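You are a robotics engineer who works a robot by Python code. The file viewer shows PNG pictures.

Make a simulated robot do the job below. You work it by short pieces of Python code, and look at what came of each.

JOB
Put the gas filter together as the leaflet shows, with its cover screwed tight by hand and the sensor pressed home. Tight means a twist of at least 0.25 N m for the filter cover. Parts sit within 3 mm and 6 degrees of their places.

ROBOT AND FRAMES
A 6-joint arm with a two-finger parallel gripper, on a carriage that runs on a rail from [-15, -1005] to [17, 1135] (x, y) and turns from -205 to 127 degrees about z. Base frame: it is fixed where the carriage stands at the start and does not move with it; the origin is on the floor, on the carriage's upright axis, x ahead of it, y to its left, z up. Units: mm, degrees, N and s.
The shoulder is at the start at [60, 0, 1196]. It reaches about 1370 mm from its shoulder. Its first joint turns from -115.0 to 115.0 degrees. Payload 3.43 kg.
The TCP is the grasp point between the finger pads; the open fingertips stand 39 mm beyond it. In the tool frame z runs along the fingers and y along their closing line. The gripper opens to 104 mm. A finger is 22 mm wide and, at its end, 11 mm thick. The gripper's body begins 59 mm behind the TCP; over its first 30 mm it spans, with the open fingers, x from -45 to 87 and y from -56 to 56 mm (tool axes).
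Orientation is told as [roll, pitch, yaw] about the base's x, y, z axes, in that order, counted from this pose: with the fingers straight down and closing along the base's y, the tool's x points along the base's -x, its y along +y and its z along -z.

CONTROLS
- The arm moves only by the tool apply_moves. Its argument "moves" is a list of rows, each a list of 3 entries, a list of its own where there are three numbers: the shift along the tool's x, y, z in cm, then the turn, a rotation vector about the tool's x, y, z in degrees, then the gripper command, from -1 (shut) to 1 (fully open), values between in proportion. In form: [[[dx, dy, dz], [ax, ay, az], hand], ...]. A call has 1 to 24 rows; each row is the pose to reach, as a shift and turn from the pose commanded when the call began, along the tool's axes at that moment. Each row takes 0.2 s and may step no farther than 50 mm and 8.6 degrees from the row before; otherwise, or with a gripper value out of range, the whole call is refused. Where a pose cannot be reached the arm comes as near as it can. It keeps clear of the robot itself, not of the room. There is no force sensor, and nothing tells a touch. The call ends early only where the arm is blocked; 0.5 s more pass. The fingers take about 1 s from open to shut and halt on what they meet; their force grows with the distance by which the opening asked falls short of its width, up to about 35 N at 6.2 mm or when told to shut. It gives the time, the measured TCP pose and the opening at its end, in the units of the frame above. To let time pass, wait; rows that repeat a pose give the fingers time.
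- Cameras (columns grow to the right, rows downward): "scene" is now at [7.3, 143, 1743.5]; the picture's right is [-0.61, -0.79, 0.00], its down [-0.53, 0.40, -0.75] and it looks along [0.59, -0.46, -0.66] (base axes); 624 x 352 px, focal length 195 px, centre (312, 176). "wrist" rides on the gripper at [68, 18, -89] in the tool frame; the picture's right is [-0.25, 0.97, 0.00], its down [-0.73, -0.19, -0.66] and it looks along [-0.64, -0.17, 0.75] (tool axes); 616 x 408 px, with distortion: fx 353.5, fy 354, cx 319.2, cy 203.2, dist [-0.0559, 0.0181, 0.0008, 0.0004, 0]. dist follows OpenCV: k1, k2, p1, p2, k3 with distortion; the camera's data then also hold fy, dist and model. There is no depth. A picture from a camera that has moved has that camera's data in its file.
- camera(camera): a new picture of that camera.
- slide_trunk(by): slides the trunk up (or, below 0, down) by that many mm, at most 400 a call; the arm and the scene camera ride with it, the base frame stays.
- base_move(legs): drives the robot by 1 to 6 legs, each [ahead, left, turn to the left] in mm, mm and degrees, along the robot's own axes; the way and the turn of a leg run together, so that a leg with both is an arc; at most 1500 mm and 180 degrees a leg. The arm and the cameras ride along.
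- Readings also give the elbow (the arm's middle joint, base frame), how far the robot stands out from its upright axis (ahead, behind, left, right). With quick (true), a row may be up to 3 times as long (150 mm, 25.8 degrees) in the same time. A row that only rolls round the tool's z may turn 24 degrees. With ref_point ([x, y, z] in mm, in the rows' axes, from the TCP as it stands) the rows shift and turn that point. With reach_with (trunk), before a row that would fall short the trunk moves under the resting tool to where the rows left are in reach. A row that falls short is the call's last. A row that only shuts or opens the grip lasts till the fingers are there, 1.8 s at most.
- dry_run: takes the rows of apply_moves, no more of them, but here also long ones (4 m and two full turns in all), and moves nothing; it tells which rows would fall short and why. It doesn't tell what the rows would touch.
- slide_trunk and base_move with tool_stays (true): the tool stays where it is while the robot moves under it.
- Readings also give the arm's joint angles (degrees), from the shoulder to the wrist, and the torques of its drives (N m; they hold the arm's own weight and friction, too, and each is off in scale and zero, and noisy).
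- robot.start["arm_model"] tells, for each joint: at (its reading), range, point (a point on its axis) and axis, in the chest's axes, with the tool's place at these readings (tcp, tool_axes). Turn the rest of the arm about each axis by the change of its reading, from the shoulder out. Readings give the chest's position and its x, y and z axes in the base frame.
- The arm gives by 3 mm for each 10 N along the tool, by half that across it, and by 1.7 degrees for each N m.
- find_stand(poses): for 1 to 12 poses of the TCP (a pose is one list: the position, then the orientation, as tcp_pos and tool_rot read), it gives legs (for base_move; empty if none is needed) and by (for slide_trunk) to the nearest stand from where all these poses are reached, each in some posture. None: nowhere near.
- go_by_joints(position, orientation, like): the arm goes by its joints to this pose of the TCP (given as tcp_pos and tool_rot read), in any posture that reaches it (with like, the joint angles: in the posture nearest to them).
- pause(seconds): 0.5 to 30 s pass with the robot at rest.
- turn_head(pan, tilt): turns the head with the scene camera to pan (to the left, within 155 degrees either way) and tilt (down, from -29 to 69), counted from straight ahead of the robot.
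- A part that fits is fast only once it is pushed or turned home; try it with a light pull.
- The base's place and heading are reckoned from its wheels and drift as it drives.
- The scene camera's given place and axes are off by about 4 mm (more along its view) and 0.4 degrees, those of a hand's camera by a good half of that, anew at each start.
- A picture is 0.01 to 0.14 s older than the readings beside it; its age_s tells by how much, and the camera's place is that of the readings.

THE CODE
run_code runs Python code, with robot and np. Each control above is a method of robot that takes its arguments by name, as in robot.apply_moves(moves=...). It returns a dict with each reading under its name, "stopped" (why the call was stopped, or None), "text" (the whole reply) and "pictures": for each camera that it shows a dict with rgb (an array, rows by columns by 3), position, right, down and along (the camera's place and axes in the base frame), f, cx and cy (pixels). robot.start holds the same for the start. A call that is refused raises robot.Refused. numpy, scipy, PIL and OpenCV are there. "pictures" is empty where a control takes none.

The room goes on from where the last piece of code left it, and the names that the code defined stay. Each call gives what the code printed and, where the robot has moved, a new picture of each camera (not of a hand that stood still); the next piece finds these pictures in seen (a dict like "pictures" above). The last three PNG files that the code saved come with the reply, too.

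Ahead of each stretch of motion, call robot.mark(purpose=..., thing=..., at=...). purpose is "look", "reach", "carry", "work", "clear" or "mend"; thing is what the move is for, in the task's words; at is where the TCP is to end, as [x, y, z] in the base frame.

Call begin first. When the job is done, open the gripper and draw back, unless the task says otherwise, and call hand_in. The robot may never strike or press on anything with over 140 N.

Request:
begin()

```text
The code runs in /workdir/runs/start0.
t: 0.0
tcp_pos: [391.5, -43.3, 1315.1]
tool_rot: [-0.1, 0.3, -7.0]
grip_width: 104.1
joint angles: [7.6, -0.4, 0.0, 146.7, -0.1, 34.0, -0.5]
joint torques: [0.87, -14.63, 1.91, -8.71, 0.04, 0.0, 0.06]
elbow: [100.6, -6.3, 1887.0]
trunk travel left (down, up): [-811.0, 179.0]
robot x, y, heading: [-1.1, 2.7, -0.1]
stands out: [457.0, 293.0, 1367.0, 1237.0]
chest position: [-0.3, 0.3, 1194.7]
chest axes: [[1.0, 0.0, 0.0], [0.0, 1.0, 0.0], [0.0, 0.0, 1.0]]
head pan, tilt: [-37.5, 41.5]
at 0 s; pictures: scene, wrist
```

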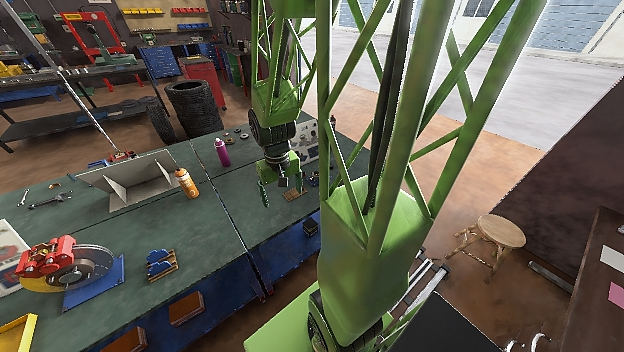

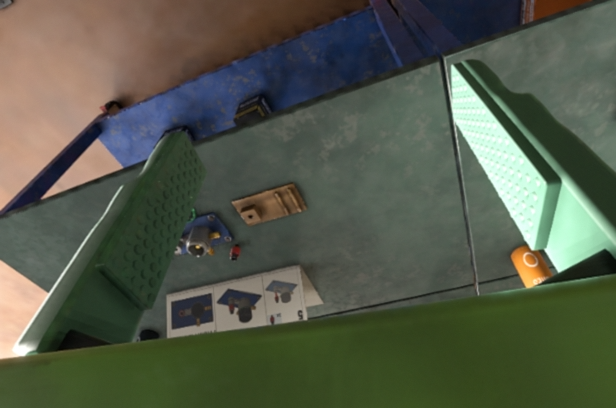

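```python
import numpy as np, cv2, pprint
from PIL import Image
s=robot.start
print(s.keys())
print(s['text'])
for k,v in s.items():
    if k not in('pictures','text'): print(k,v)
for c,p in s['pictures'].items():
    print(c,{k:v for k,v in p.items() if k!='rgb'})
def up(p,box=None,sc=3,name='a.png'):
    im=p['rgb'] if isinstance(p,dict) else p
    if box: im=im[box[1]:box[3],box[0]:box[2]]
    im=cv2.resize(np.ascontiguousarray(im),None,fx=sc,fy=sc,interpolation=cv2.INTER_CUBIC)
    Image.fromarray(im).save(name)
up(s['pictures']['scene'],(200,90,360,230),7,'a.png')
up(s['pictures']['wrist'],(130,160,340,350),6,'b.png')
```

```text
dict_keys(['stopped', 'text', 't', 'tcp_pos', 'tool_rot', 'grip_width', 'joint angles', 'joint torques', 'elbow', 'trunk travel left (down, up)', 'robot x, y, heading', 'stands out', 'chest position', 'chest axes', 'head pan, tilt', 'pictures', 'arm_model'])
t: 0.0
tcp_pos: [391.5, -43.3, 1315.1]
tool_rot: [-0.1, 0.3, -7.0]
grip_width: 104.1
joint angles: [7.6, -0.4, 0.0, 146.7, -0.1, 34.0, -0.5]
joint torques: [0.87, -14.63, 1.91, -8.71, 0.04, 0.0, 0.06]
elbow: [100.6, -6.3, 1887.0]
trunk travel left (down, up): [-811.0, 179.0]
robot x, y, heading: [-1.1, 2.7, -0.1]
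stands out: [457.0, 293.0, 1367.0, 1237.0]
chest position: [-0.3, 0.3, 1194.7]
chest axes: [[1.0, 0.0, 0.0], [0.0, 1.0, 0.0], [0.0, 0.0, 1.0]]
head pan, tilt: [-37.5, 41.5]
stopped None
t 0.0
tcp_pos [391.5, -43.3, 1315.1]
tool_rot [-0.1, 0.3, -7.0]
grip_width 104.1
joint angles [7.6, -0.4, 0.0, 146.7, -0.1, 34.0, -0.5]
joint torques [0.87, -14.63, 1.91, -8.71, 0.04, 0.0, 0.06]
elbow [100.6, -6.3, 1887.0]
trunk travel left (down, up) [-811.0, 179.0]
robot x, y, heading [-1.1, 2.7, -0.1]
stands out [457.0, 293.0, 1367.0, 1237.0]
chest position [-0.3, 0.3, 1194.7]
chest axes [[1.0, 0.0, 0.0], [0.0, 1.0, 0.0], [0.0, 0.0, 1.0]]
head pan, tilt [-37.5, 41.5]
arm_model {'at': [7.58, -0.41, 0.0, 146.68, -0.14, 34.0, -0.45], 'range': [[-112.0, 112.0], [-18.0, 155.0], [0.0, 0.0], [2.0, 147.0], [-164.0, 164.0], [-115.0, 115.0], [-172.0, 172.0]], 'point': [[60.0, 0.0, -100.0], [60.0, 0.0, 0.0], [58.5, 0.2, 207.0], [101.1, -5.5, 690.3], [220.4, -21.3, 593.7], [392.6, -44.2, 333.5], [392.2, -44.3, 263.5]], 'axis': [[0.0, 0.0, -1.0], [0.1319, 0.9913, 0.0], [0.0, 0.0, 0.0], [0.1319, 0.9913, 0.0], [0.5504, -0.0732, -0.8317], [0.1298, 0.9915, -0.0014], [-0.0049, -0.0007, -1.0]], 'slides': [False, False, False, False, False, False, False], 'tcp': [391.5, -44.4, 119.0], 'tool_axes': [[-0.9925, 0.122, 0.0048], [0.122, 0.9925, -0.0013], [-0.0049, -0.0007, -1.0]]}
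scene {'position': array([   7.3,  143. , 1743.5]), 'right': array([-0.6094, -0.7929,  0.    ]), 'down': array([-0.5257,  0.4041, -0.7486]), 'along': array([ 0.5935, -0.4562, -0.663 ]), 'f': 194.8, 'cx': 312.0, 'cy': 176.0, 'age_s': 0.035}
wrist {'position': array([ 325.8,  -18.3, 1403.9]), 'right': array([ 0.3696,  0.9292, -0.0017]), 'down': array([ 0.7042, -0.279 ,  0.6528]), 'along': array([ 0.6062, -0.2424, -0.7575]), 'f': 353.5, 'cx': 319.2, 'cy': 203.2, 'fy': 354.0, 'dist': array([-0.0559,  0.0181,  0.0008,  0.0004,  0.    ]), 'model': 'radial', 'age_s': 0.051}
at 0 s; pictures: a.png, b.png
```

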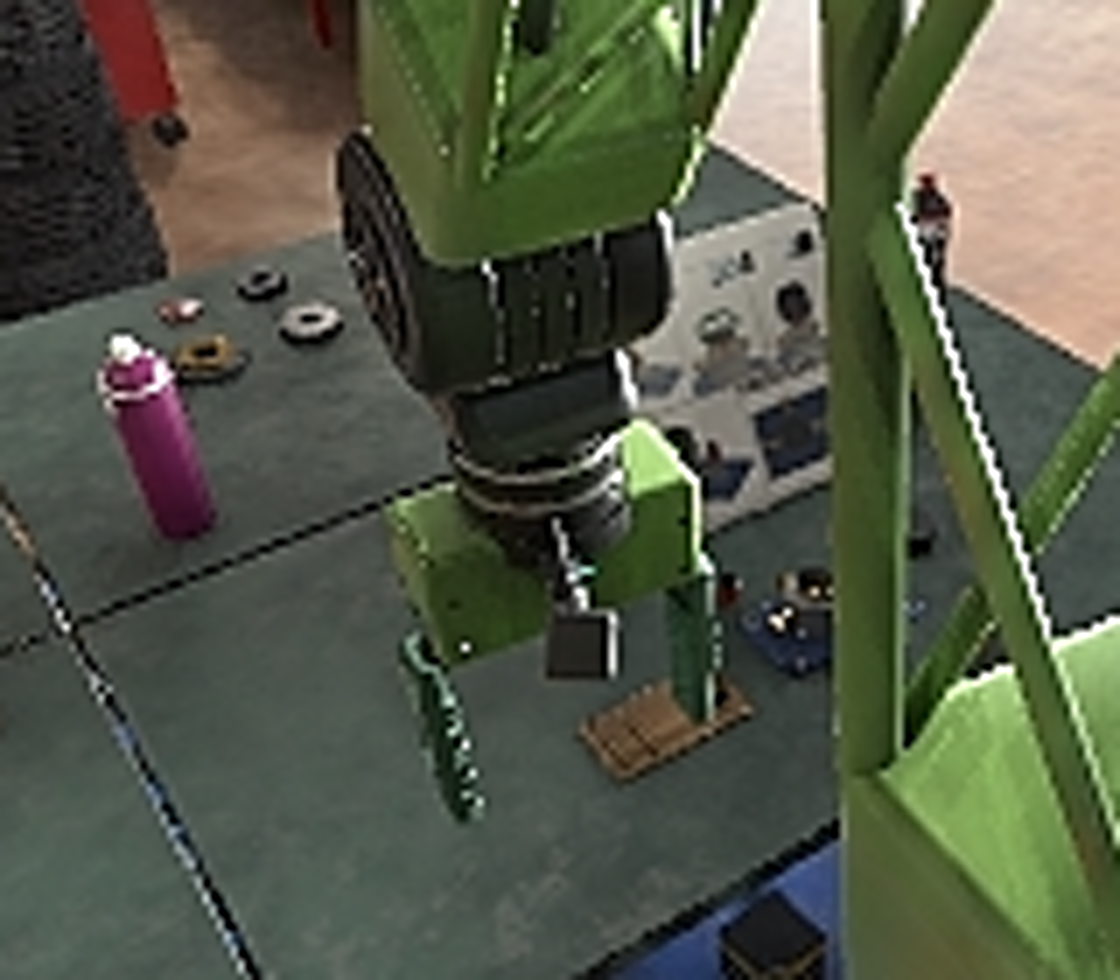

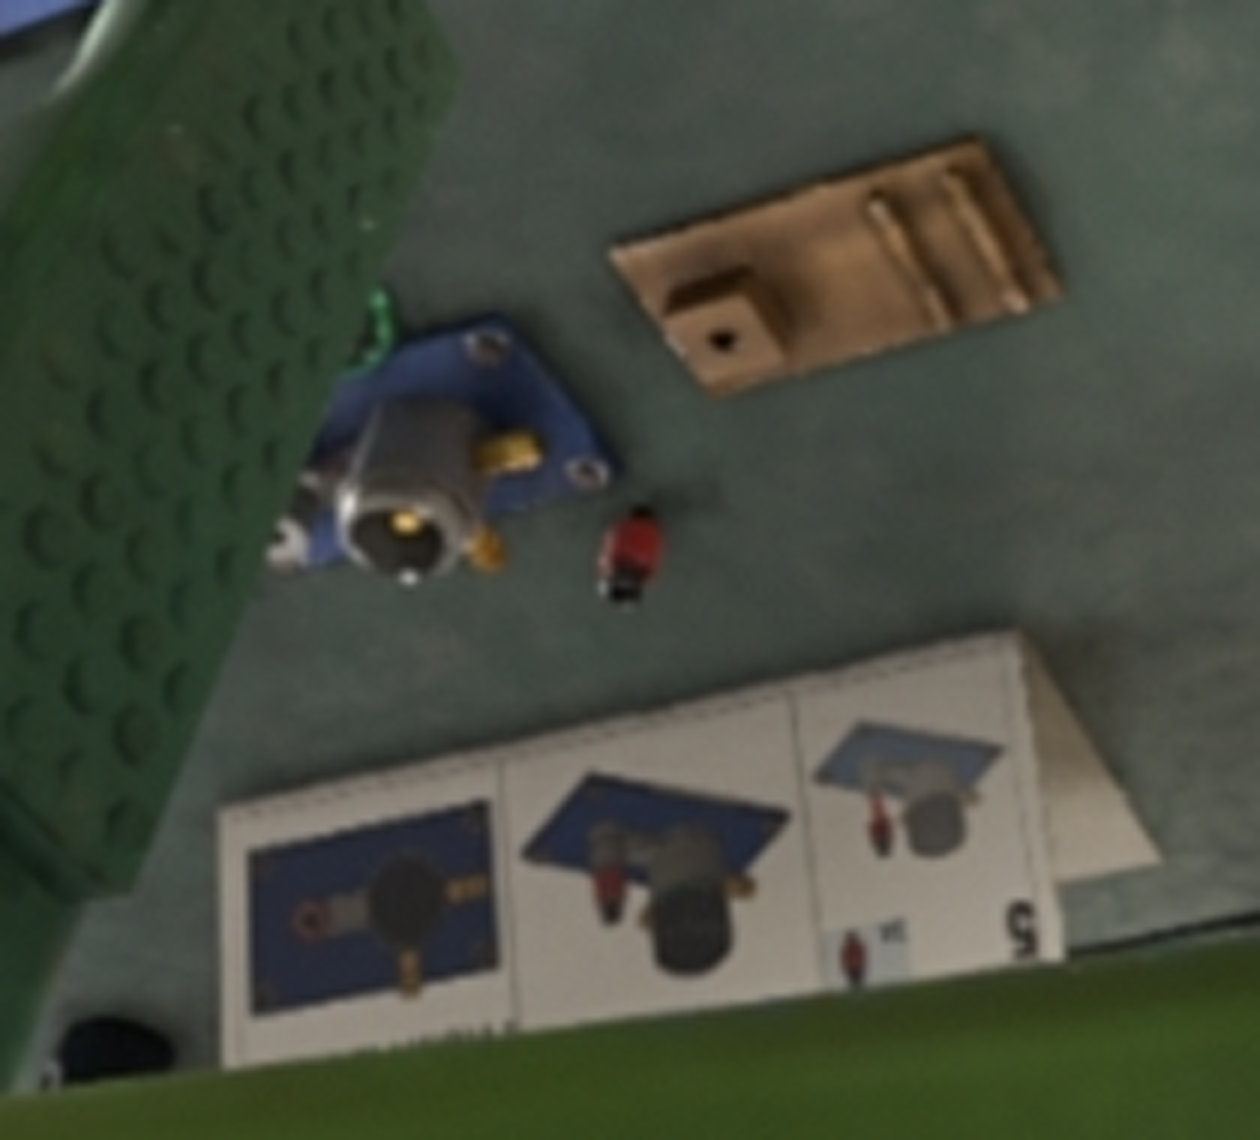

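```python
from scipy.spatial.transform import Rotation as Rot
def ray(p,u,v):
    fx=p['f']; fy=p.get('fy',fx)
    if 'dist' in p:
        K=np.array([[fx,0,p['cx']],[0,fy,p['cy']],[0,0,1.]])
        x,y=cv2.undistortPoints(np.array([[[u,v]]],float),K,np.array(p['dist'],float))[0,0]
    else: x,y=(u-p['cx'])/fx,(v-p['cy'])/fy
    d=x*np.array(p['right'])+y*np.array(p['down'])+np.array(p['along'])
    return np.array(p['position'],float),d/np.linalg.norm(d)
def onz(p,u,v,z):
    o,d=ray(p,u,v); return o+d*(z-o[2])/d[2]
def tri(*obs):
    A=np.zeros((3,3));b=np.zeros(3);rs=[]
    for p,u,v in obs:
        o,d=ray(p,u,v);M=np.eye(3)-np.outer(d,d);A+=M;b+=M@o;rs.append((o,M))
    X=np.linalg.solve(A,b)
    return X,[round(float(np.linalg.norm(M@(X-o))),1) for o,M in rs]
def proj(p,X):
    X=np.atleast_2d(np.array(X,float))-np.array(p['position'])
    x=X@np.array(p['right']);y=X@np.array(p['down']);z=X@np.array(p['along'])
    x=x/z;y=y/z
    if 'dist' in p:
        k1,k2,p1,p2,k3=p['dist'];r2=x*x+y*y;g=1+k1*r2+k2*r2*r2+k3*r2**3
        x,y=x*g+2*p1*x*y+p2*(r2+2*x*x),y*g+p1*(r2+2*y*y)+2*p2*x*y
    return np.stack([p['f']*x+p['cx'],p.get('fy',p['f'])*y+p['cy']],-1)
np.set_printoptions(precision=1,suppress=True)
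S0=s['pictures']['scene'];W0=s['pictures']['wrist']
for a,b in [((580,738),(1062,295)),((622,782),(978,138)),((753,708),(608,250)),((728,590),(635,555)),((800,675),(500,315)),((742,628),(620,475))]:
    print(tri((S0,200+a[0]/7,90+a[1]/7),(W0,130+b[0]/6,160+b[1]/6)))
up(S0,None,2,'a.png')
```

```text
(array([ 876.2, -268.9,  727.5]), [3.0, 3.0])
(array([ 673.3, -205.2,  892.2]), [3.3, 3.3])
(array([ 645.7, -314.9,  929.5]), [1.2, 1.2])
(array([ 806.3, -406.5,  893.7]), [5.7, 5.7])
(array([ 712. , -416.8,  851.8]), [3.2, 3.2])
(array([ 773.5, -396.8,  879.9]), [1.3, 1.3])
at 0 s; pictures: a.png
```

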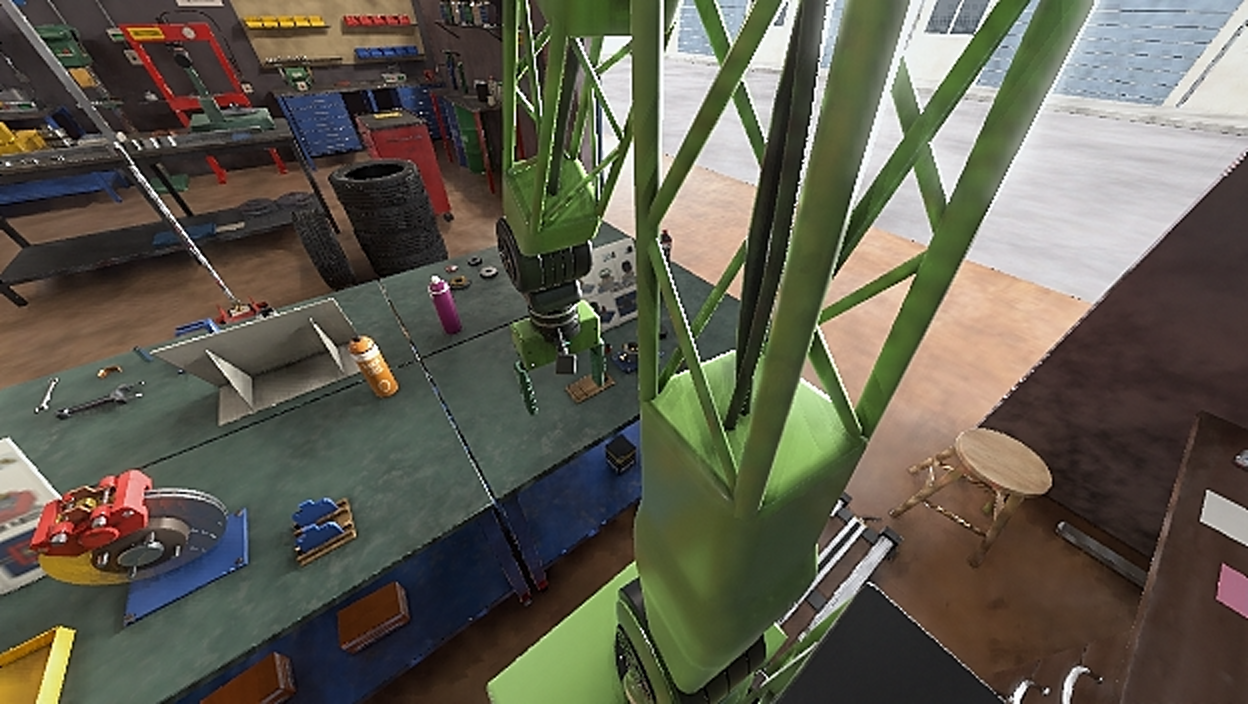

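```python
robot.mark(purpose="reach",thing="gas filter parts",at=[385,-540,1315])
r=robot.base_move(legs=[[-7,-500,0]])
print(r['text'])
r=robot.turn_head(pan=-8,tilt=45)
S1=robot.camera(camera='scene')['pictures']['scene'];W1=robot.camera(camera='wrist')['pictures']['wrist']
up(S1,(212,76,412,246),6,'a.png');up(W1,None,2,'b.png')
```

```text
t: 3.2
tcp_pos: [384.4, -545.8, 1313.5]
tool_rot: [0.0, 0.4, -7.6]
grip_width: 104.1
joint angles: [7.6, -0.4, 0.0, 146.7, -0.1, 34.0, -0.5]
joint torques: [1.13, -13.38, 2.0, -9.11, 0.1, -0.05, 0.05]
elbow: [95.5, -504.1, 1890.0]
trunk travel left (down, up): [-811.0, 179.0]
robot x, y, heading: [-7.3, -497.7, -0.9]
stands out: [457.0, 294.0, 1862.0, 739.0]
chest position: [-7.6, -497.4, 1195.7]
chest axes: [[0.9999, -0.0116, 0.0003], [0.0116, 0.9999, 0.0001], [-0.0003, -0.0001, 1.0]]
head pan, tilt: [-37.5, 41.5]
at 5 s; pictures: scene, wrist, a.png, b.png
```

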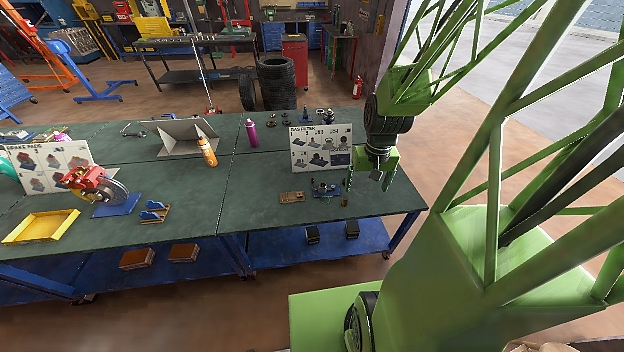

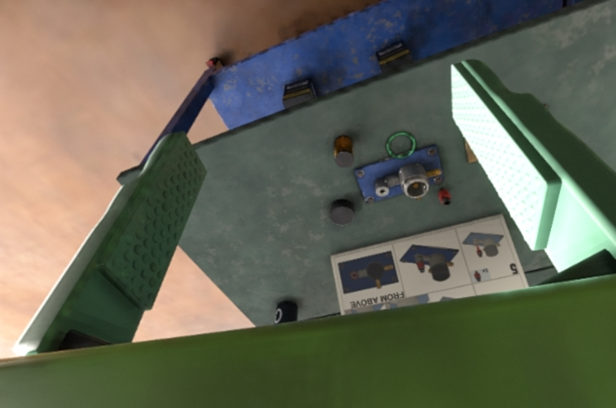

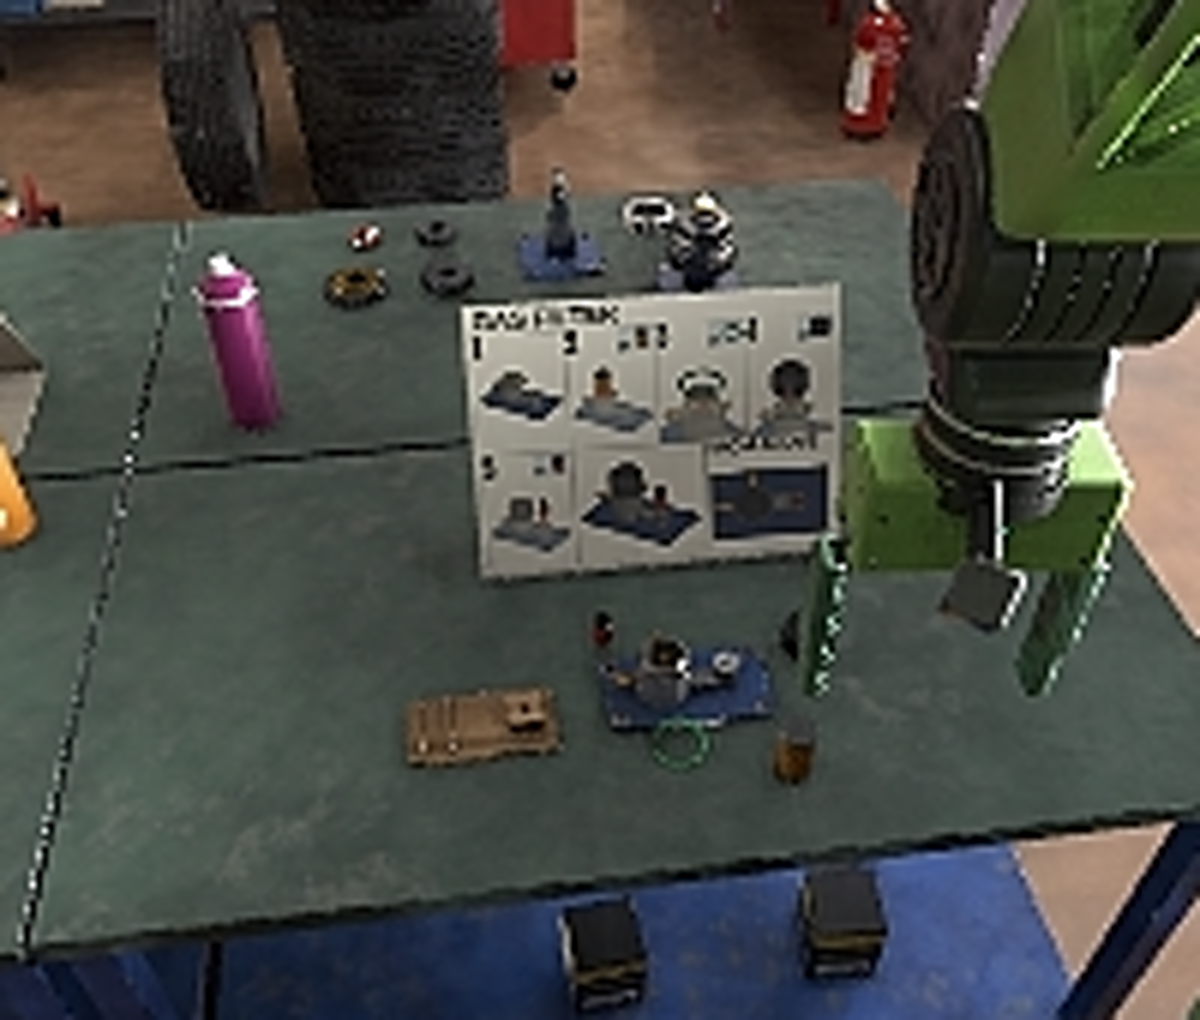

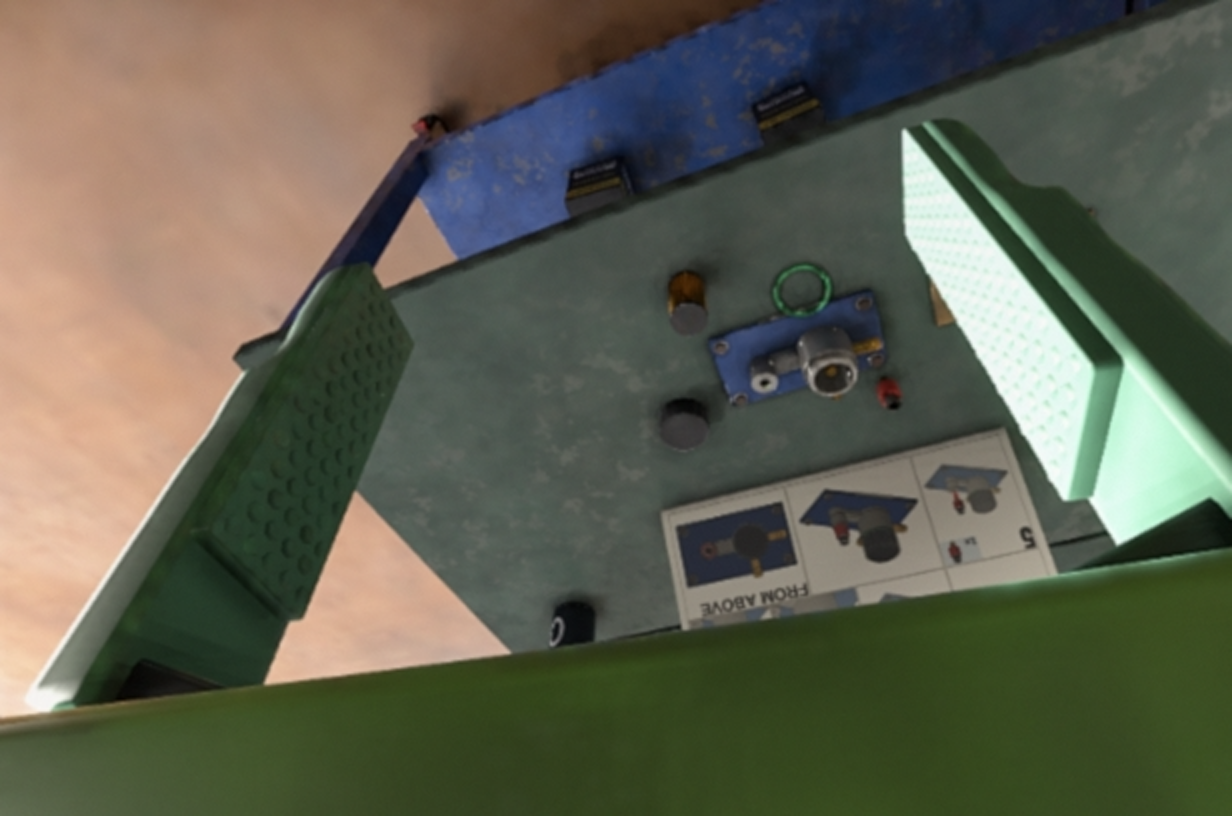

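```python
up(W1,(310,110,480,250),7,'a.png')
print(W1['position'],S1['position'])
```

```text
[ 320.  -518.8 1403.4] [  16.4 -314.  1738.4]
at 5 s; pictures: a.png
```

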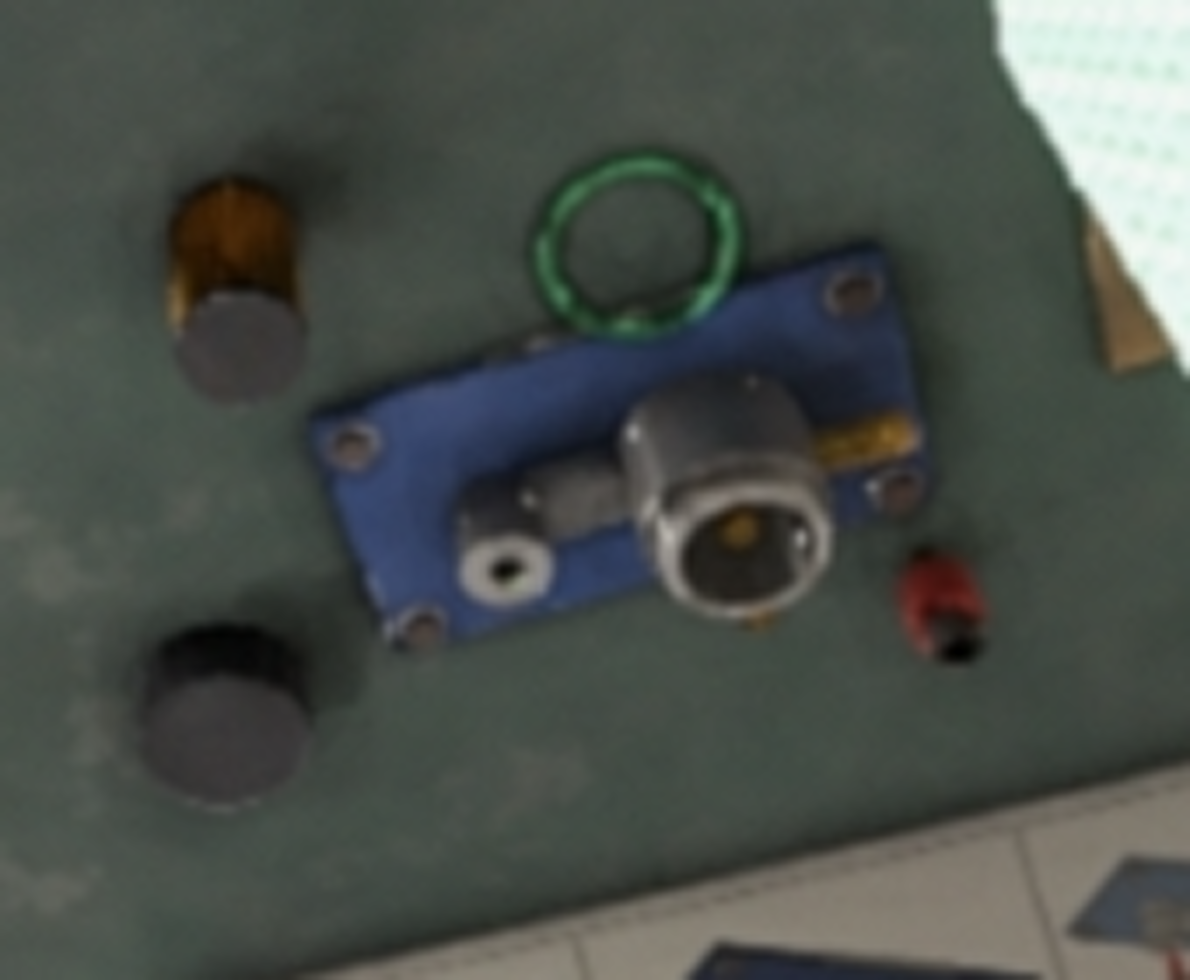

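```python
def c0(x,y): return (W0,130+(x+.5)/6-.5,160+(y+.5)/6-.5)
def c1(x,y): return (W1,310+(x+.5)/7-.5,110+(y+.5)/7-.5)
for n,a,b in [('bolt nl',(487,347),(853,292)),('bolt fl',(586,472),(897,490)),('spigot',(406,520),(740,527)),('port',(280,540),(507,568)),('sensor top',(622,592),(957,648)),('rim',(403,528),(742,550)),('tray',(608,250),(1085,190)),('tray2',(718,393),(1113,372))]:
    print(n,tri(c0(*a),c1(*b)))
print('leaflet',tri((W0,130+1018/6,160+630/6),(W1,1004/2,428/2)),tri((W0,130+218/6,160+808/6),(W1,661/2,511/2)))
for n,b in [('el base',(233,235)),('ring',(638,245)),('cover base',(225,700)),('sensor base',(928,565))]:
    print(n,onz(*c1(*b),870))
```

```text
bolt nl (array([ 750.8, -458.5,  809.2]), [1.1, 1.1])
bolt fl (array([ 825.4, -459.6,  809.3]), [1.3, 1.3])
spigot (array([ 786.4, -507.6,  851.8]), [0.6, 0.6])
port (array([ 788.3, -574.2,  838. ]), [0.2, 0.2])
sensor top (array([ 861.7, -456.9,  844.6]), [1.1, 1.1])
rim (array([ 788.9, -508.9,  855.8]), [2.4, 2.4])
tray (array([ 734.6, -392.7,  807.7]), [7.8, 7.8])
tray2 (array([ 811.7, -391.6,  802.3]), [1.5, 1.5])
leaflet (array([ 986. , -337.2,  805.8]), [0.7, 0.7]) (array([ 969.2, -757.4,  805.4]), [1.1, 1.1])
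el base [ 633. -605.  870.]
ring [ 673.8 -512.2  870. ]
cover base [ 777.9 -660.   870. ]
sensor base [ 804.7 -462.2  870. ]
at 5 s; pictures: none, as the robot has not moved
```

```python
from scipy.spatial.transform import Slerp
R0=np.diag([-1.,1,-1])
def RM(rpy): return Rot.from_euler('xyz',rpy,degrees=True).as_matrix()@R0
def RPY(R): return Rot.from_matrix(R@R0.T).as_euler('xyz',degrees=True)
last=r
cmd={'p':np.array(last['tcp_pos'],float),'R':RM(last['tool_rot']),'g':1.0}
def gcmd(w): return float(np.clip(w/104*2-1,-1,1))
def plan(wps,step=40,astep=7):
    # wps: list of (pos,rpy or R,g[,nrows]) ; absolute poses -> list of absolute rows
    p,R,g=cmd['p'],cmd['R'],cmd['g'];out=[]
    for w in wps:
        p1=np.array(w[0],float) if w[0] is not None else p
        R1=R if w[1] is None else (np.array(w[1]) if np.ndim(w[1])==2 else RM(w[1]))
        g1=g if w[2] is None else w[2]
        rv=Rot.from_matrix(R.T@R1).as_rotvec()
        n=max(1,int(np.ceil(np.linalg.norm(p1-p)/step)),int(np.ceil(np.degrees(np.linalg.norm(rv))/astep)))
        if len(w)>3: n=w[3]
        for i in range(1,n+1):
            t=i/n; out.append((p+(p1-p)*t,R@Rot.from_rotvec(rv*t).as_matrix(),g+(g1-g)*t))
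        p,R,g=p1,R1,g1
    return out
def torows(abs_):
    return [[list(map(float,cmd['R'].T@(p-cmd['p'])/10)),list(map(float,Rot.from_matrix(cmd['R'].T@R).as_rotvec(degrees=True))),float(g)] for p,R,g in abs_]
log=[]
def run(abs_,**kw):
    global last
    for i in range(0,len(abs_),24):
        ch=abs_[i:i+24]
        last=robot.apply_moves(moves=torows(ch),**kw)
        cmd['p'],cmd['R'],cmd['g']=ch[-1]
        if last['stopped']: print('STOPPED',last['stopped'],last['text']);break
    log.append((cmd['p'].copy(),cmd['R'].copy(),last))
    print('t',last['t'],'tcp',last['tcp_pos'],'rot',last['tool_rot'],'w',last['grip_width'],'| cmd',cmd['p'],RPY(cmd['R']),'\n J',last['joint angles'],'T',last['joint torques'],'chest',last['chest position'])
    return last
def go(wps,step=40,astep=7,**kw): return run(plan(wps,step,astep),**kw)
def dry(wps): print(robot.dry_run(moves=torows(plan(wps))[:24])['text'])
def wr(): return robot.camera(camera='wrist')['pictures']['wrist']
for n,b in [('el base',(233,235)),('ring',(638,245)),('cover base',(225,700)),('sensor base',(928,565))]:
    print(n,onz(*c1(*b),803))
wp=[([680,-615,1050],[0,-35,5],1)]
dry(wp)
```

```text
el base [ 672.3 -615.8  803. ]
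ring [ 718.3 -511.3  803. ]
cover base [ 835.4 -677.8  803. ]
sensor base [ 865.6 -455.1  803. ]
would fall short: row 1, 2, 3, 4, 5, 6, 7, 8, 9, 10, 11 (row 1: joint 3 at its end (1 is at the shoulder); short by 24.0 mm and 2.0 degrees; another posture of the arm reaches the last pose; with reach_with the robot looks for a place from which the rows are in reach)
at 5 s; pictures: scene, wrist
```

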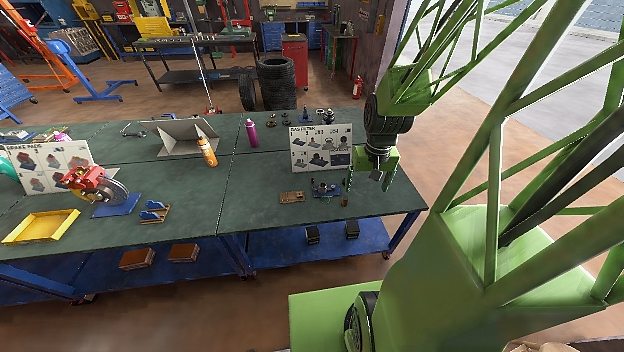

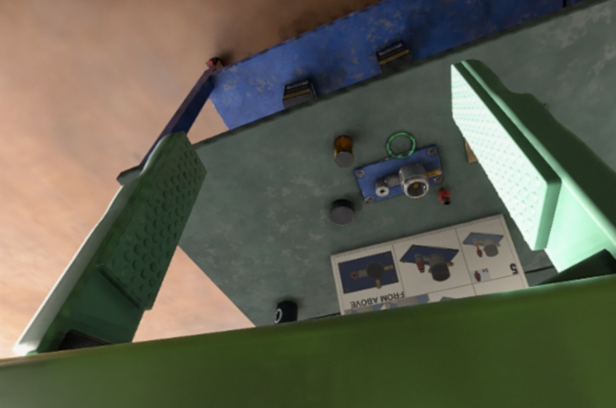

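```python
robot.mark(purpose="reach",thing="filter element",at=[385,-546,1063])
last=robot.slide_trunk(by=-250); print(last['text'])
cmd={'p':np.array(last['tcp_pos'],float),'R':RM(last['tool_rot']),'g':1.0}
W2=wr()
wp=[([690,-615,1090],[0,-27,5],1)]
d=robot.dry_run(moves=torows(plan(wp)));print(d['text'])
if 'fall short' not in d['text'] or 'no row' in d['text'].lower():
    robot.mark(purpose="look",thing="leaflet",at=[690,-615,1090])
    go(wp)
    W3=wr()
    up(W3['rgb'][::-1,::-1],(60,70,500,330),3,'a.png')
up(W2,None,2,'b.png')
```

```text
t: 7.9
tcp_pos: [383.1, -544.8, 1067.1]
tool_rot: [0.0, 0.3, -7.6]
grip_width: 104.1
joint angles: [7.6, -0.6, 0.0, 146.6, -0.1, 34.2, -0.5]
joint torques: [0.8, -11.94, 1.63, -9.23, 0.05, -0.03, 0.1]
elbow: [93.7, -502.0, 1635.9]
trunk travel left (down, up): [-561.0, 429.0]
robot x, y, heading: [-7.3, -498.1, -0.9]
stands out: [456.0, 252.0, 1863.0, 738.0]
chest position: [-7.4, -496.7, 945.4]
chest axes: [[0.9999, -0.0115, 0.0003], [0.0115, 0.9999, -0.0001], [-0.0003, 0.0001, 1.0]]
head pan, tilt: [-8.1, 45.0]
every row is in reach
t 10.4 tcp [688.4, -613.9, 1086.9] rot [0.1, -26.8, 4.8] w 104.1 | cmd [ 690. -615. 1090.] [ -0. -27.   5.] 
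 J [12.5, 14.9, 0.0, 125.2, 30.4, 16.4, -45.6] T [0.28, -33.17, 2.09, -10.26, 0.24, -0.5, 0.08] chest [-6.7, -495.6, 947.2]
at 10 s; pictures: scene, wrist, a.png, b.png
```

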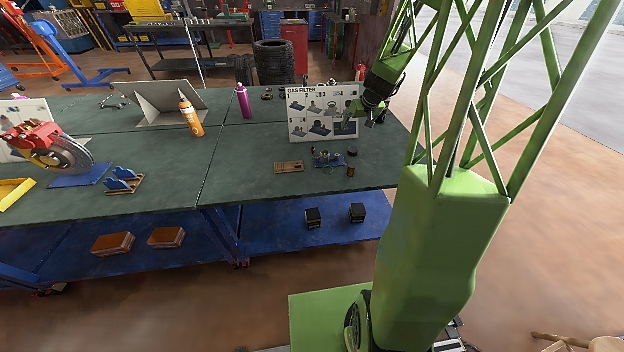

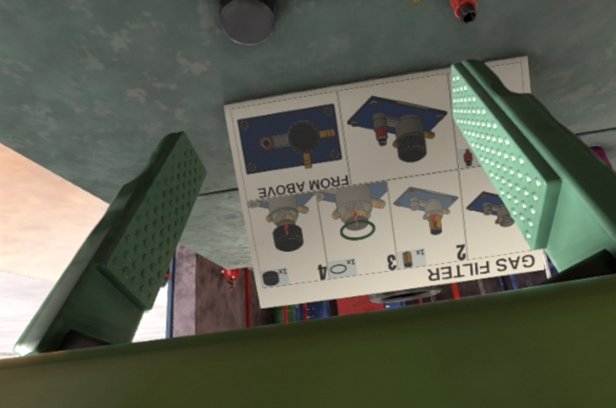

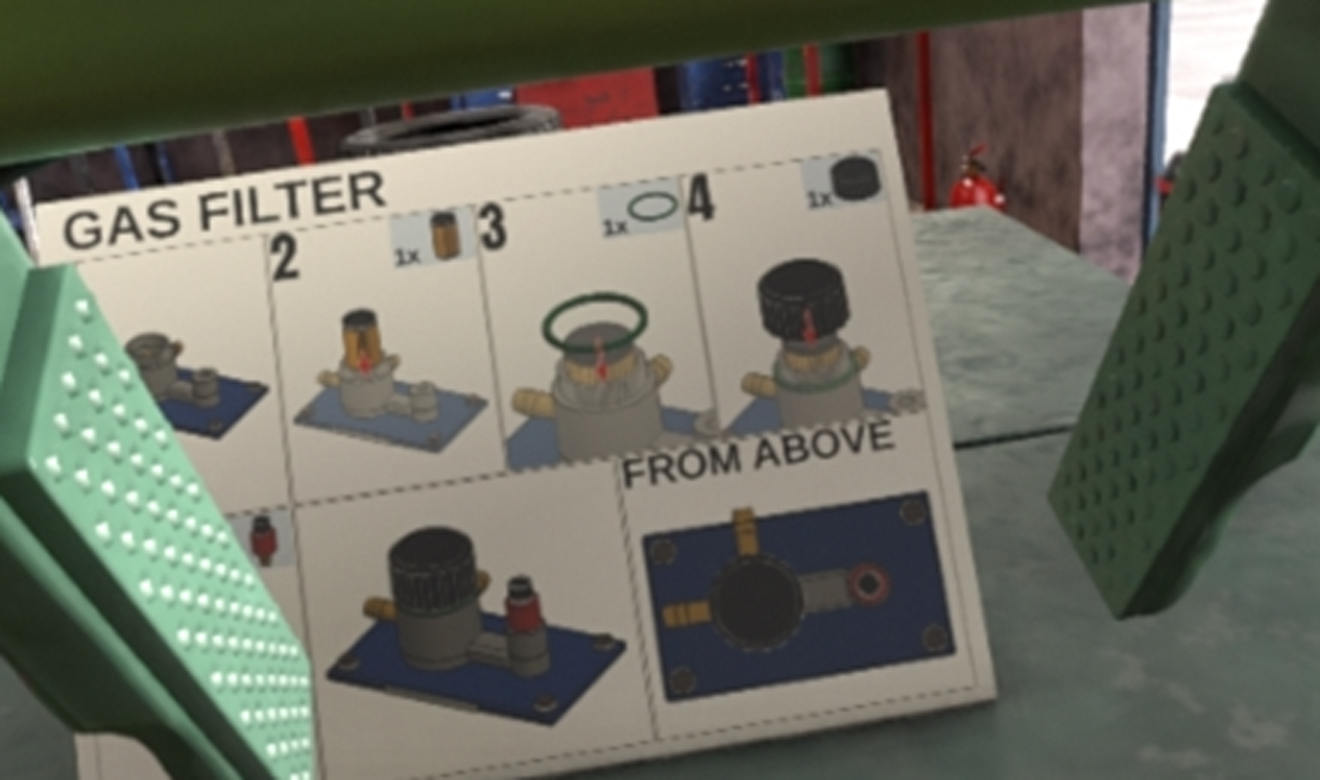

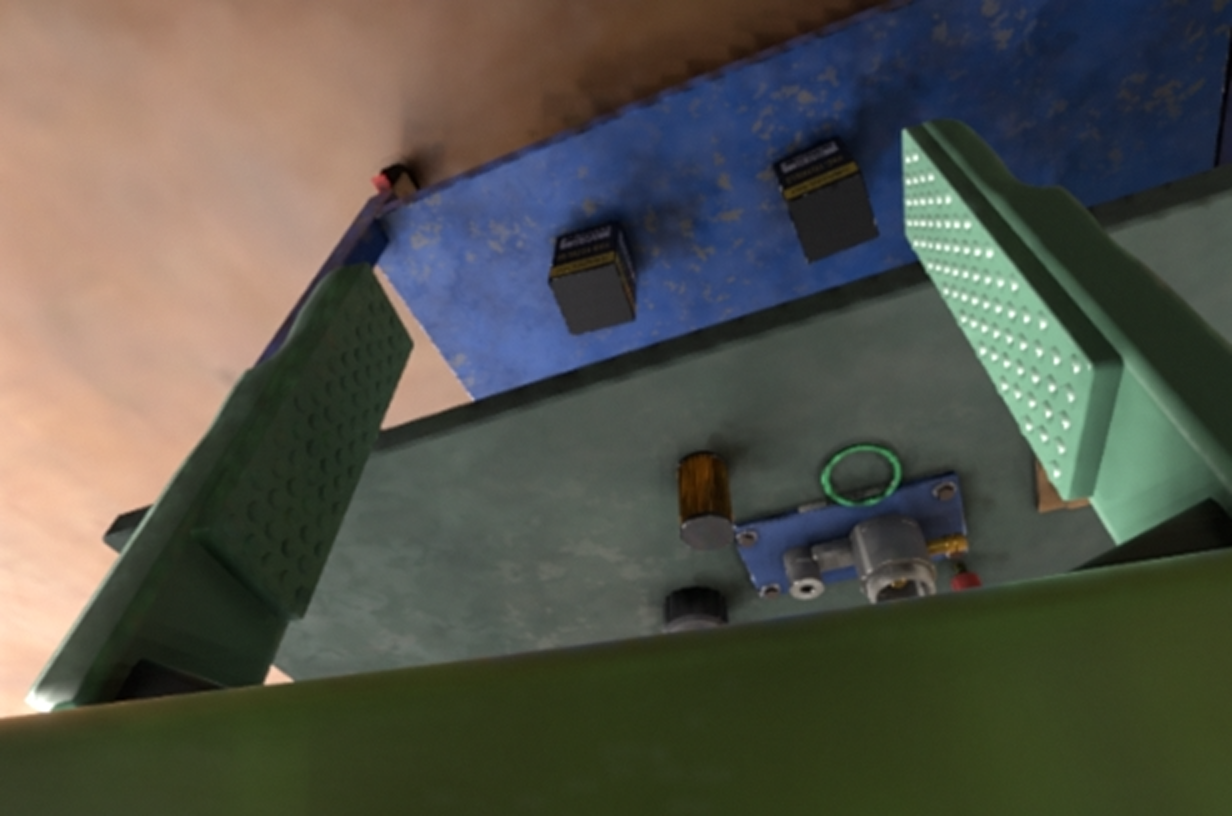

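```python
im=W3['rgb'][::-1,::-1]
def enh(im,g=0.7): return (255*(im/255.)**g).astype(np.uint8)
up(enh(im),(145,115,375,235),6,'a.png')
up(enh(im),(130,215,390,320),5,'b.png')
up(enh(W2['rgb']),(325,210,505,325),7,'c.png')
```

```text
at 10 s; pictures: a.png, b.png, c.png
```

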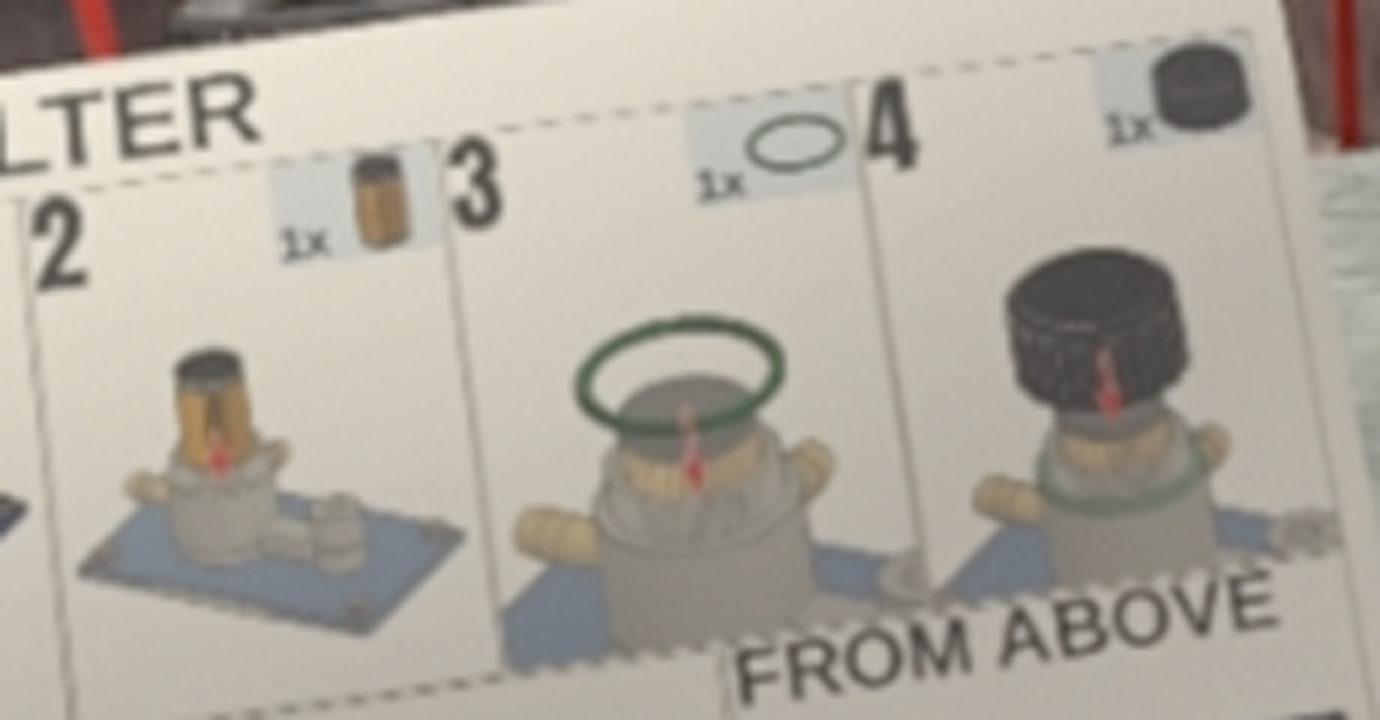

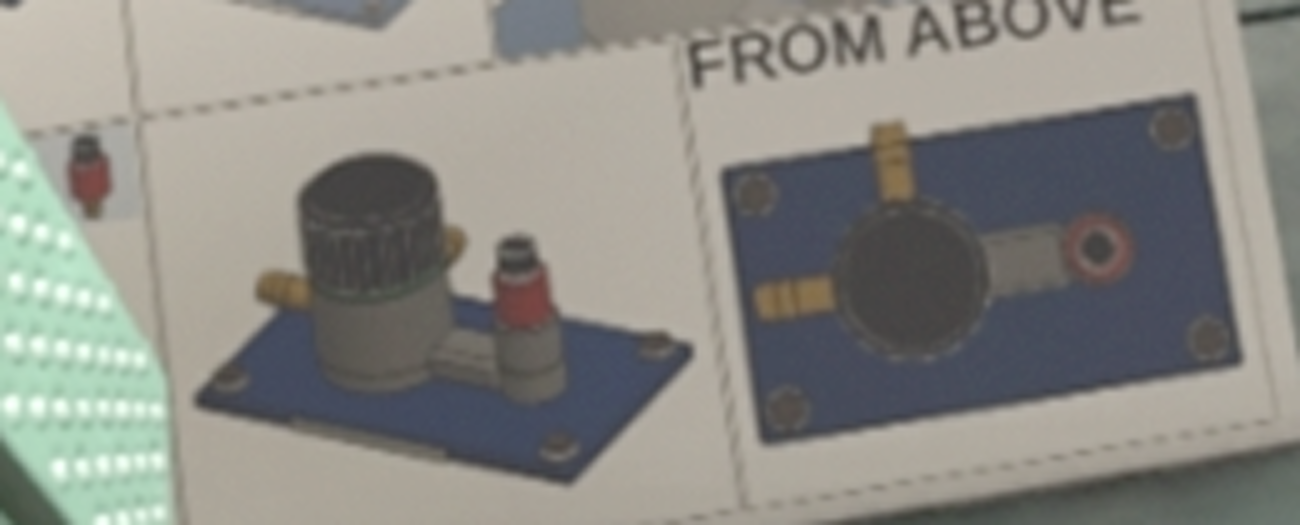

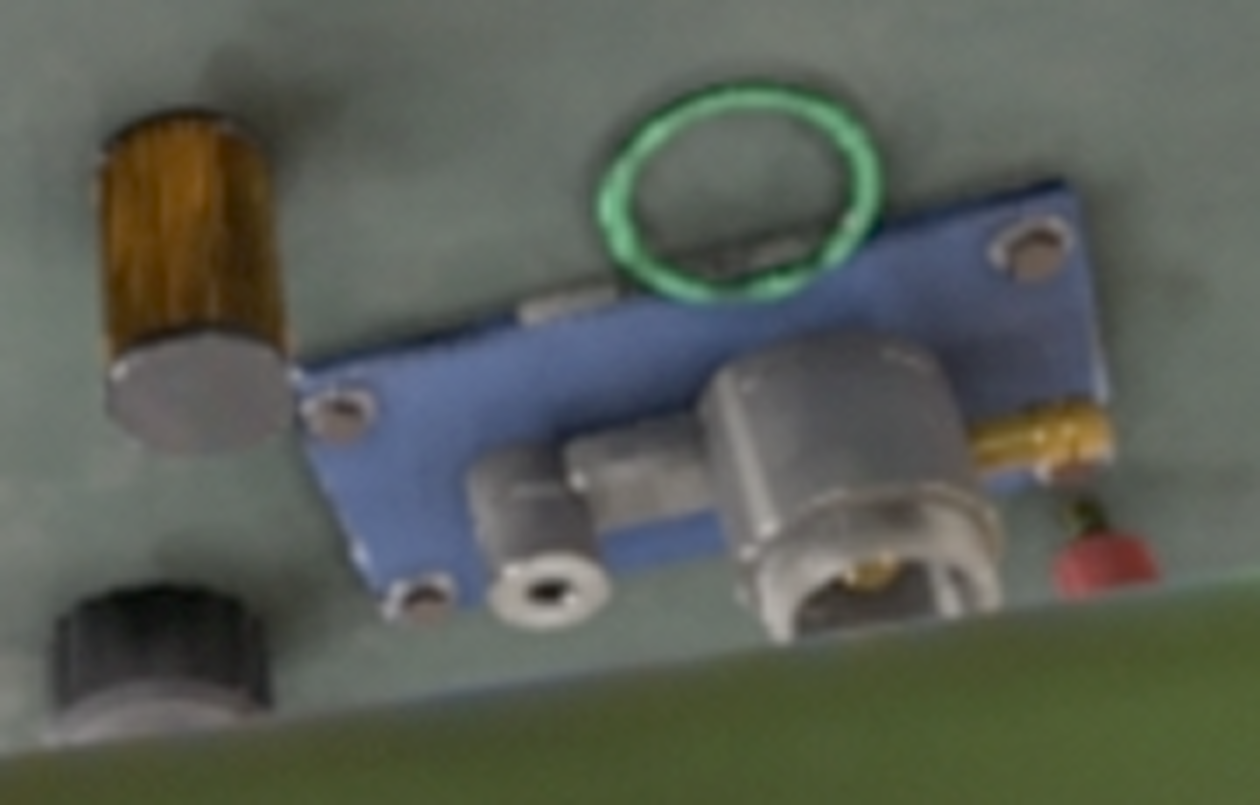

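```python
def campose(p):
    Rc=np.stack([p['right'],p['down'],p['along']],1); return np.array(p['position'],float),Rc
# camera in tool frame from readings
Rt=RM(last['tool_rot']);pc,Rc=campose(W3)
CP=Rt.T@(pc-np.array(last['tcp_pos']));CR=Rt.T@Rc
U,_,Vt=np.linalg.svd(CR);CR=U@Vt
print(CP);print(np.array2string(CR,precision=4))
def vcam(p,R,cp=None,cr=None):
    R=np.array(R) if np.ndim(R)==2 else RM(R)
    cp=CP if cp is None else cp; cr=CR if cr is None else cr
    M=R@cr
    return dict(position=np.array(p,float)+R@cp,right=M[:,0],down=M[:,1],along=M[:,2],f=353.5,fy=354.,cx=319.2,cy=203.2,dist=W3['dist'])
TC=vcam([0,0,0],np.eye(3))
print(proj(TC,[[11,52,39],[-11,52,39],[11,-52,39],[-11,-52,39],[0,0,0],[0,0,39]]))
pts=dict(el=[672,-616,850],ring=[718,-511,806],rim=[788,-508,857],port=[788,-574,838],cover=[835,-678,830],sens=[863,-456,845])
for pose in [([672,-616,935],[0,0,0]),([672,-616,935],[0,0,30]),([672,-616,935],[0,0,45]),([672,-616,950],[0,0,45])]:
    c=vcam(*pose);print(pose,{k:proj(c,v)[0].round().tolist() for k,v in pts.items()})
up(enh(W2['rgb']),(430,45,520,135),8,'a.png');up(enh(W2['rgb']),(140,115,230,205),8,'b.png')
```

```text
[ 68.2  16.8 -90.4]
[[-0.2505 -0.7301 -0.6358]
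 [ 0.9681 -0.1895 -0.1638]
 [-0.0009 -0.6566  0.7542]]
[[450.3  67.6]
 [451.5 119.9]
 [192.9 130.4]
 [215.7 172. ]
 [321.4 183.4]
 [320.9 124.6]]
([672, -616, 935], [0, 0, 0]) {'el': [320.0, 81.0], 'ring': [496.0, 83.0], 'rim': [523.0, 213.0], 'port': [417.0, 212.0], 'cover': [298.0, 267.0], 'sens': [572.0, 258.0]}
([672, -616, 935], [0, 0, 30]) {'el': [320.0, 81.0], 'ring': [440.0, 154.0], 'rim': [417.0, 267.0], 'port': [333.0, 233.0], 'cover': [193.0, 241.0], 'sens': [429.0, 315.0]}
([672, -616, 935], [0, 0, 45]) {'el': [320.0, 81.0], 'ring': [407.0, 176.0], 'rim': [364.0, 279.0], 'port': [290.0, 232.0], 'cover': [141.0, 212.0], 'sens': [362.0, 326.0]}
([672, -616, 950], [0, 0, 45]) {'el': [320.0, 70.0], 'ring': [403.0, 165.0], 'rim': [362.0, 264.0], 'port': [291.0, 218.0], 'cover': [148.0, 200.0], 'sens': [360.0, 312.0]}
at 10 s; pictures: a.png, b.png
```

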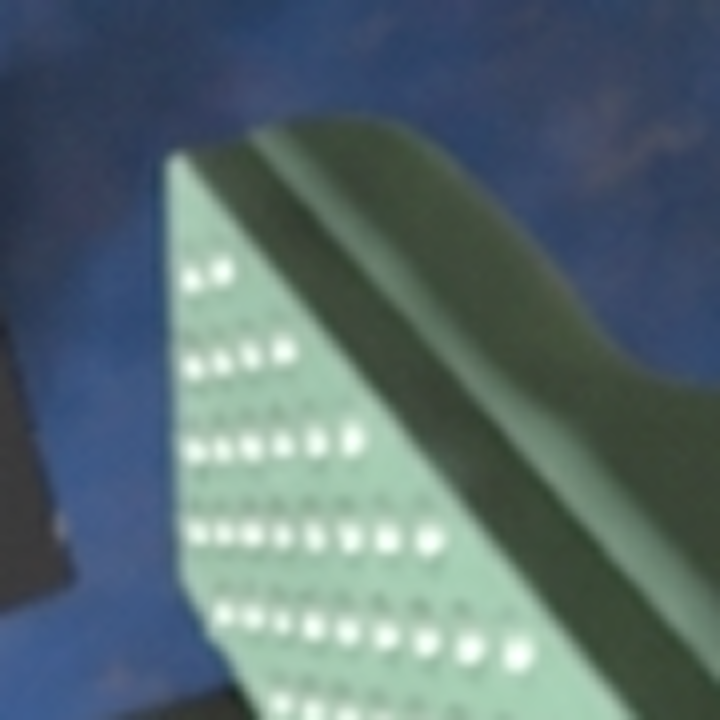

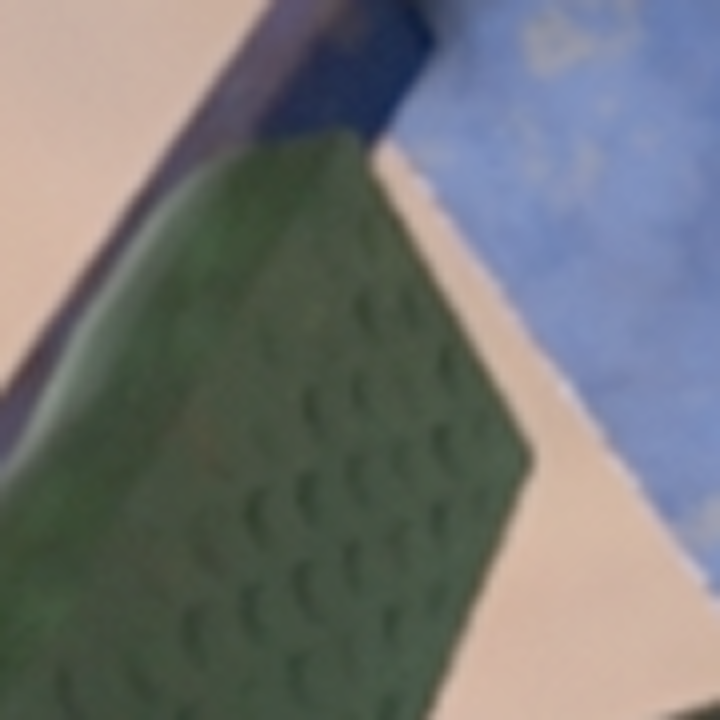

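```python
rr=robot.camera(camera='wrist');print(rr['text'])
Wx=rr['pictures']['wrist'];print(Wx['position'],W3['position'])
for rd,pic in [(s,W0)]+([(rr,Wx)] if 'tcp_pos' in rr else []):
    Rt=RM(rd['tool_rot']);pc,Rc=campose(pic)
    print(Rt.T@(pc-np.array(rd['tcp_pos'])));print(np.array2string(Rt.T@Rc,precision=4))
CP=np.array([68.,18,-89])
TC=vcam([0,0,0],np.eye(3))
print(proj(TC,[[11,52,39],[-11,52,39],[11,-52,39],[-11,-52,39],[0,0,0],[0,0,39]]))
```

```text
taken
[ 585.7 -605.8 1136.9] [ 585.7 -605.8 1136.9]
[ 68.7  16.7 -88.5]
[[-0.2536 -0.7295 -0.6352]
 [ 0.9673 -0.1922 -0.1654]
 [-0.0013 -0.6563  0.7545]]
[[448.1  69.3]
 [449.6 121.8]
 [189.2 132.4]
 [212.4 174.1]
 [317.7 186.4]
 [318.  126.6]]
at 10 s; pictures: none, as the robot has not moved
```

```python
robot.mark(purpose="reach",thing="filter element",at=[672,-616,935])
wp=[([672,-616,935],[0,0,38],1)]
d=robot.dry_run(moves=torows(plan(wp,30,6)));print(d['text'])
if 'every row' in d['text']:
    go(wp,30,6)
    W4=wr();print(W4['position'],vcam(cmd['p'],cmd['R'])['position'])
    up(enh(W4['rgb']),(230,20,480,320),4,'a.png')
```

```text
every row is in reach
t 12.5 tcp [672.0, -615.7, 932.6] rot [-0.2, 0.0, 38.1] w 104.1 | cmd [ 672. -616.  935.] [ 0.  0. 38.] 
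 J [10.1, 28.5, 0.0, 123.2, -0.5, 28.2, -48.5] T [0.24, -43.62, 1.94, -7.95, -0.09, 0.07, 0.16] chest [-6.9, -495.6, 947.2]
[ 605.3 -643.1 1022.8] [ 607.3 -643.7 1024. ]
at 12 s; pictures: scene, wrist, a.png
```

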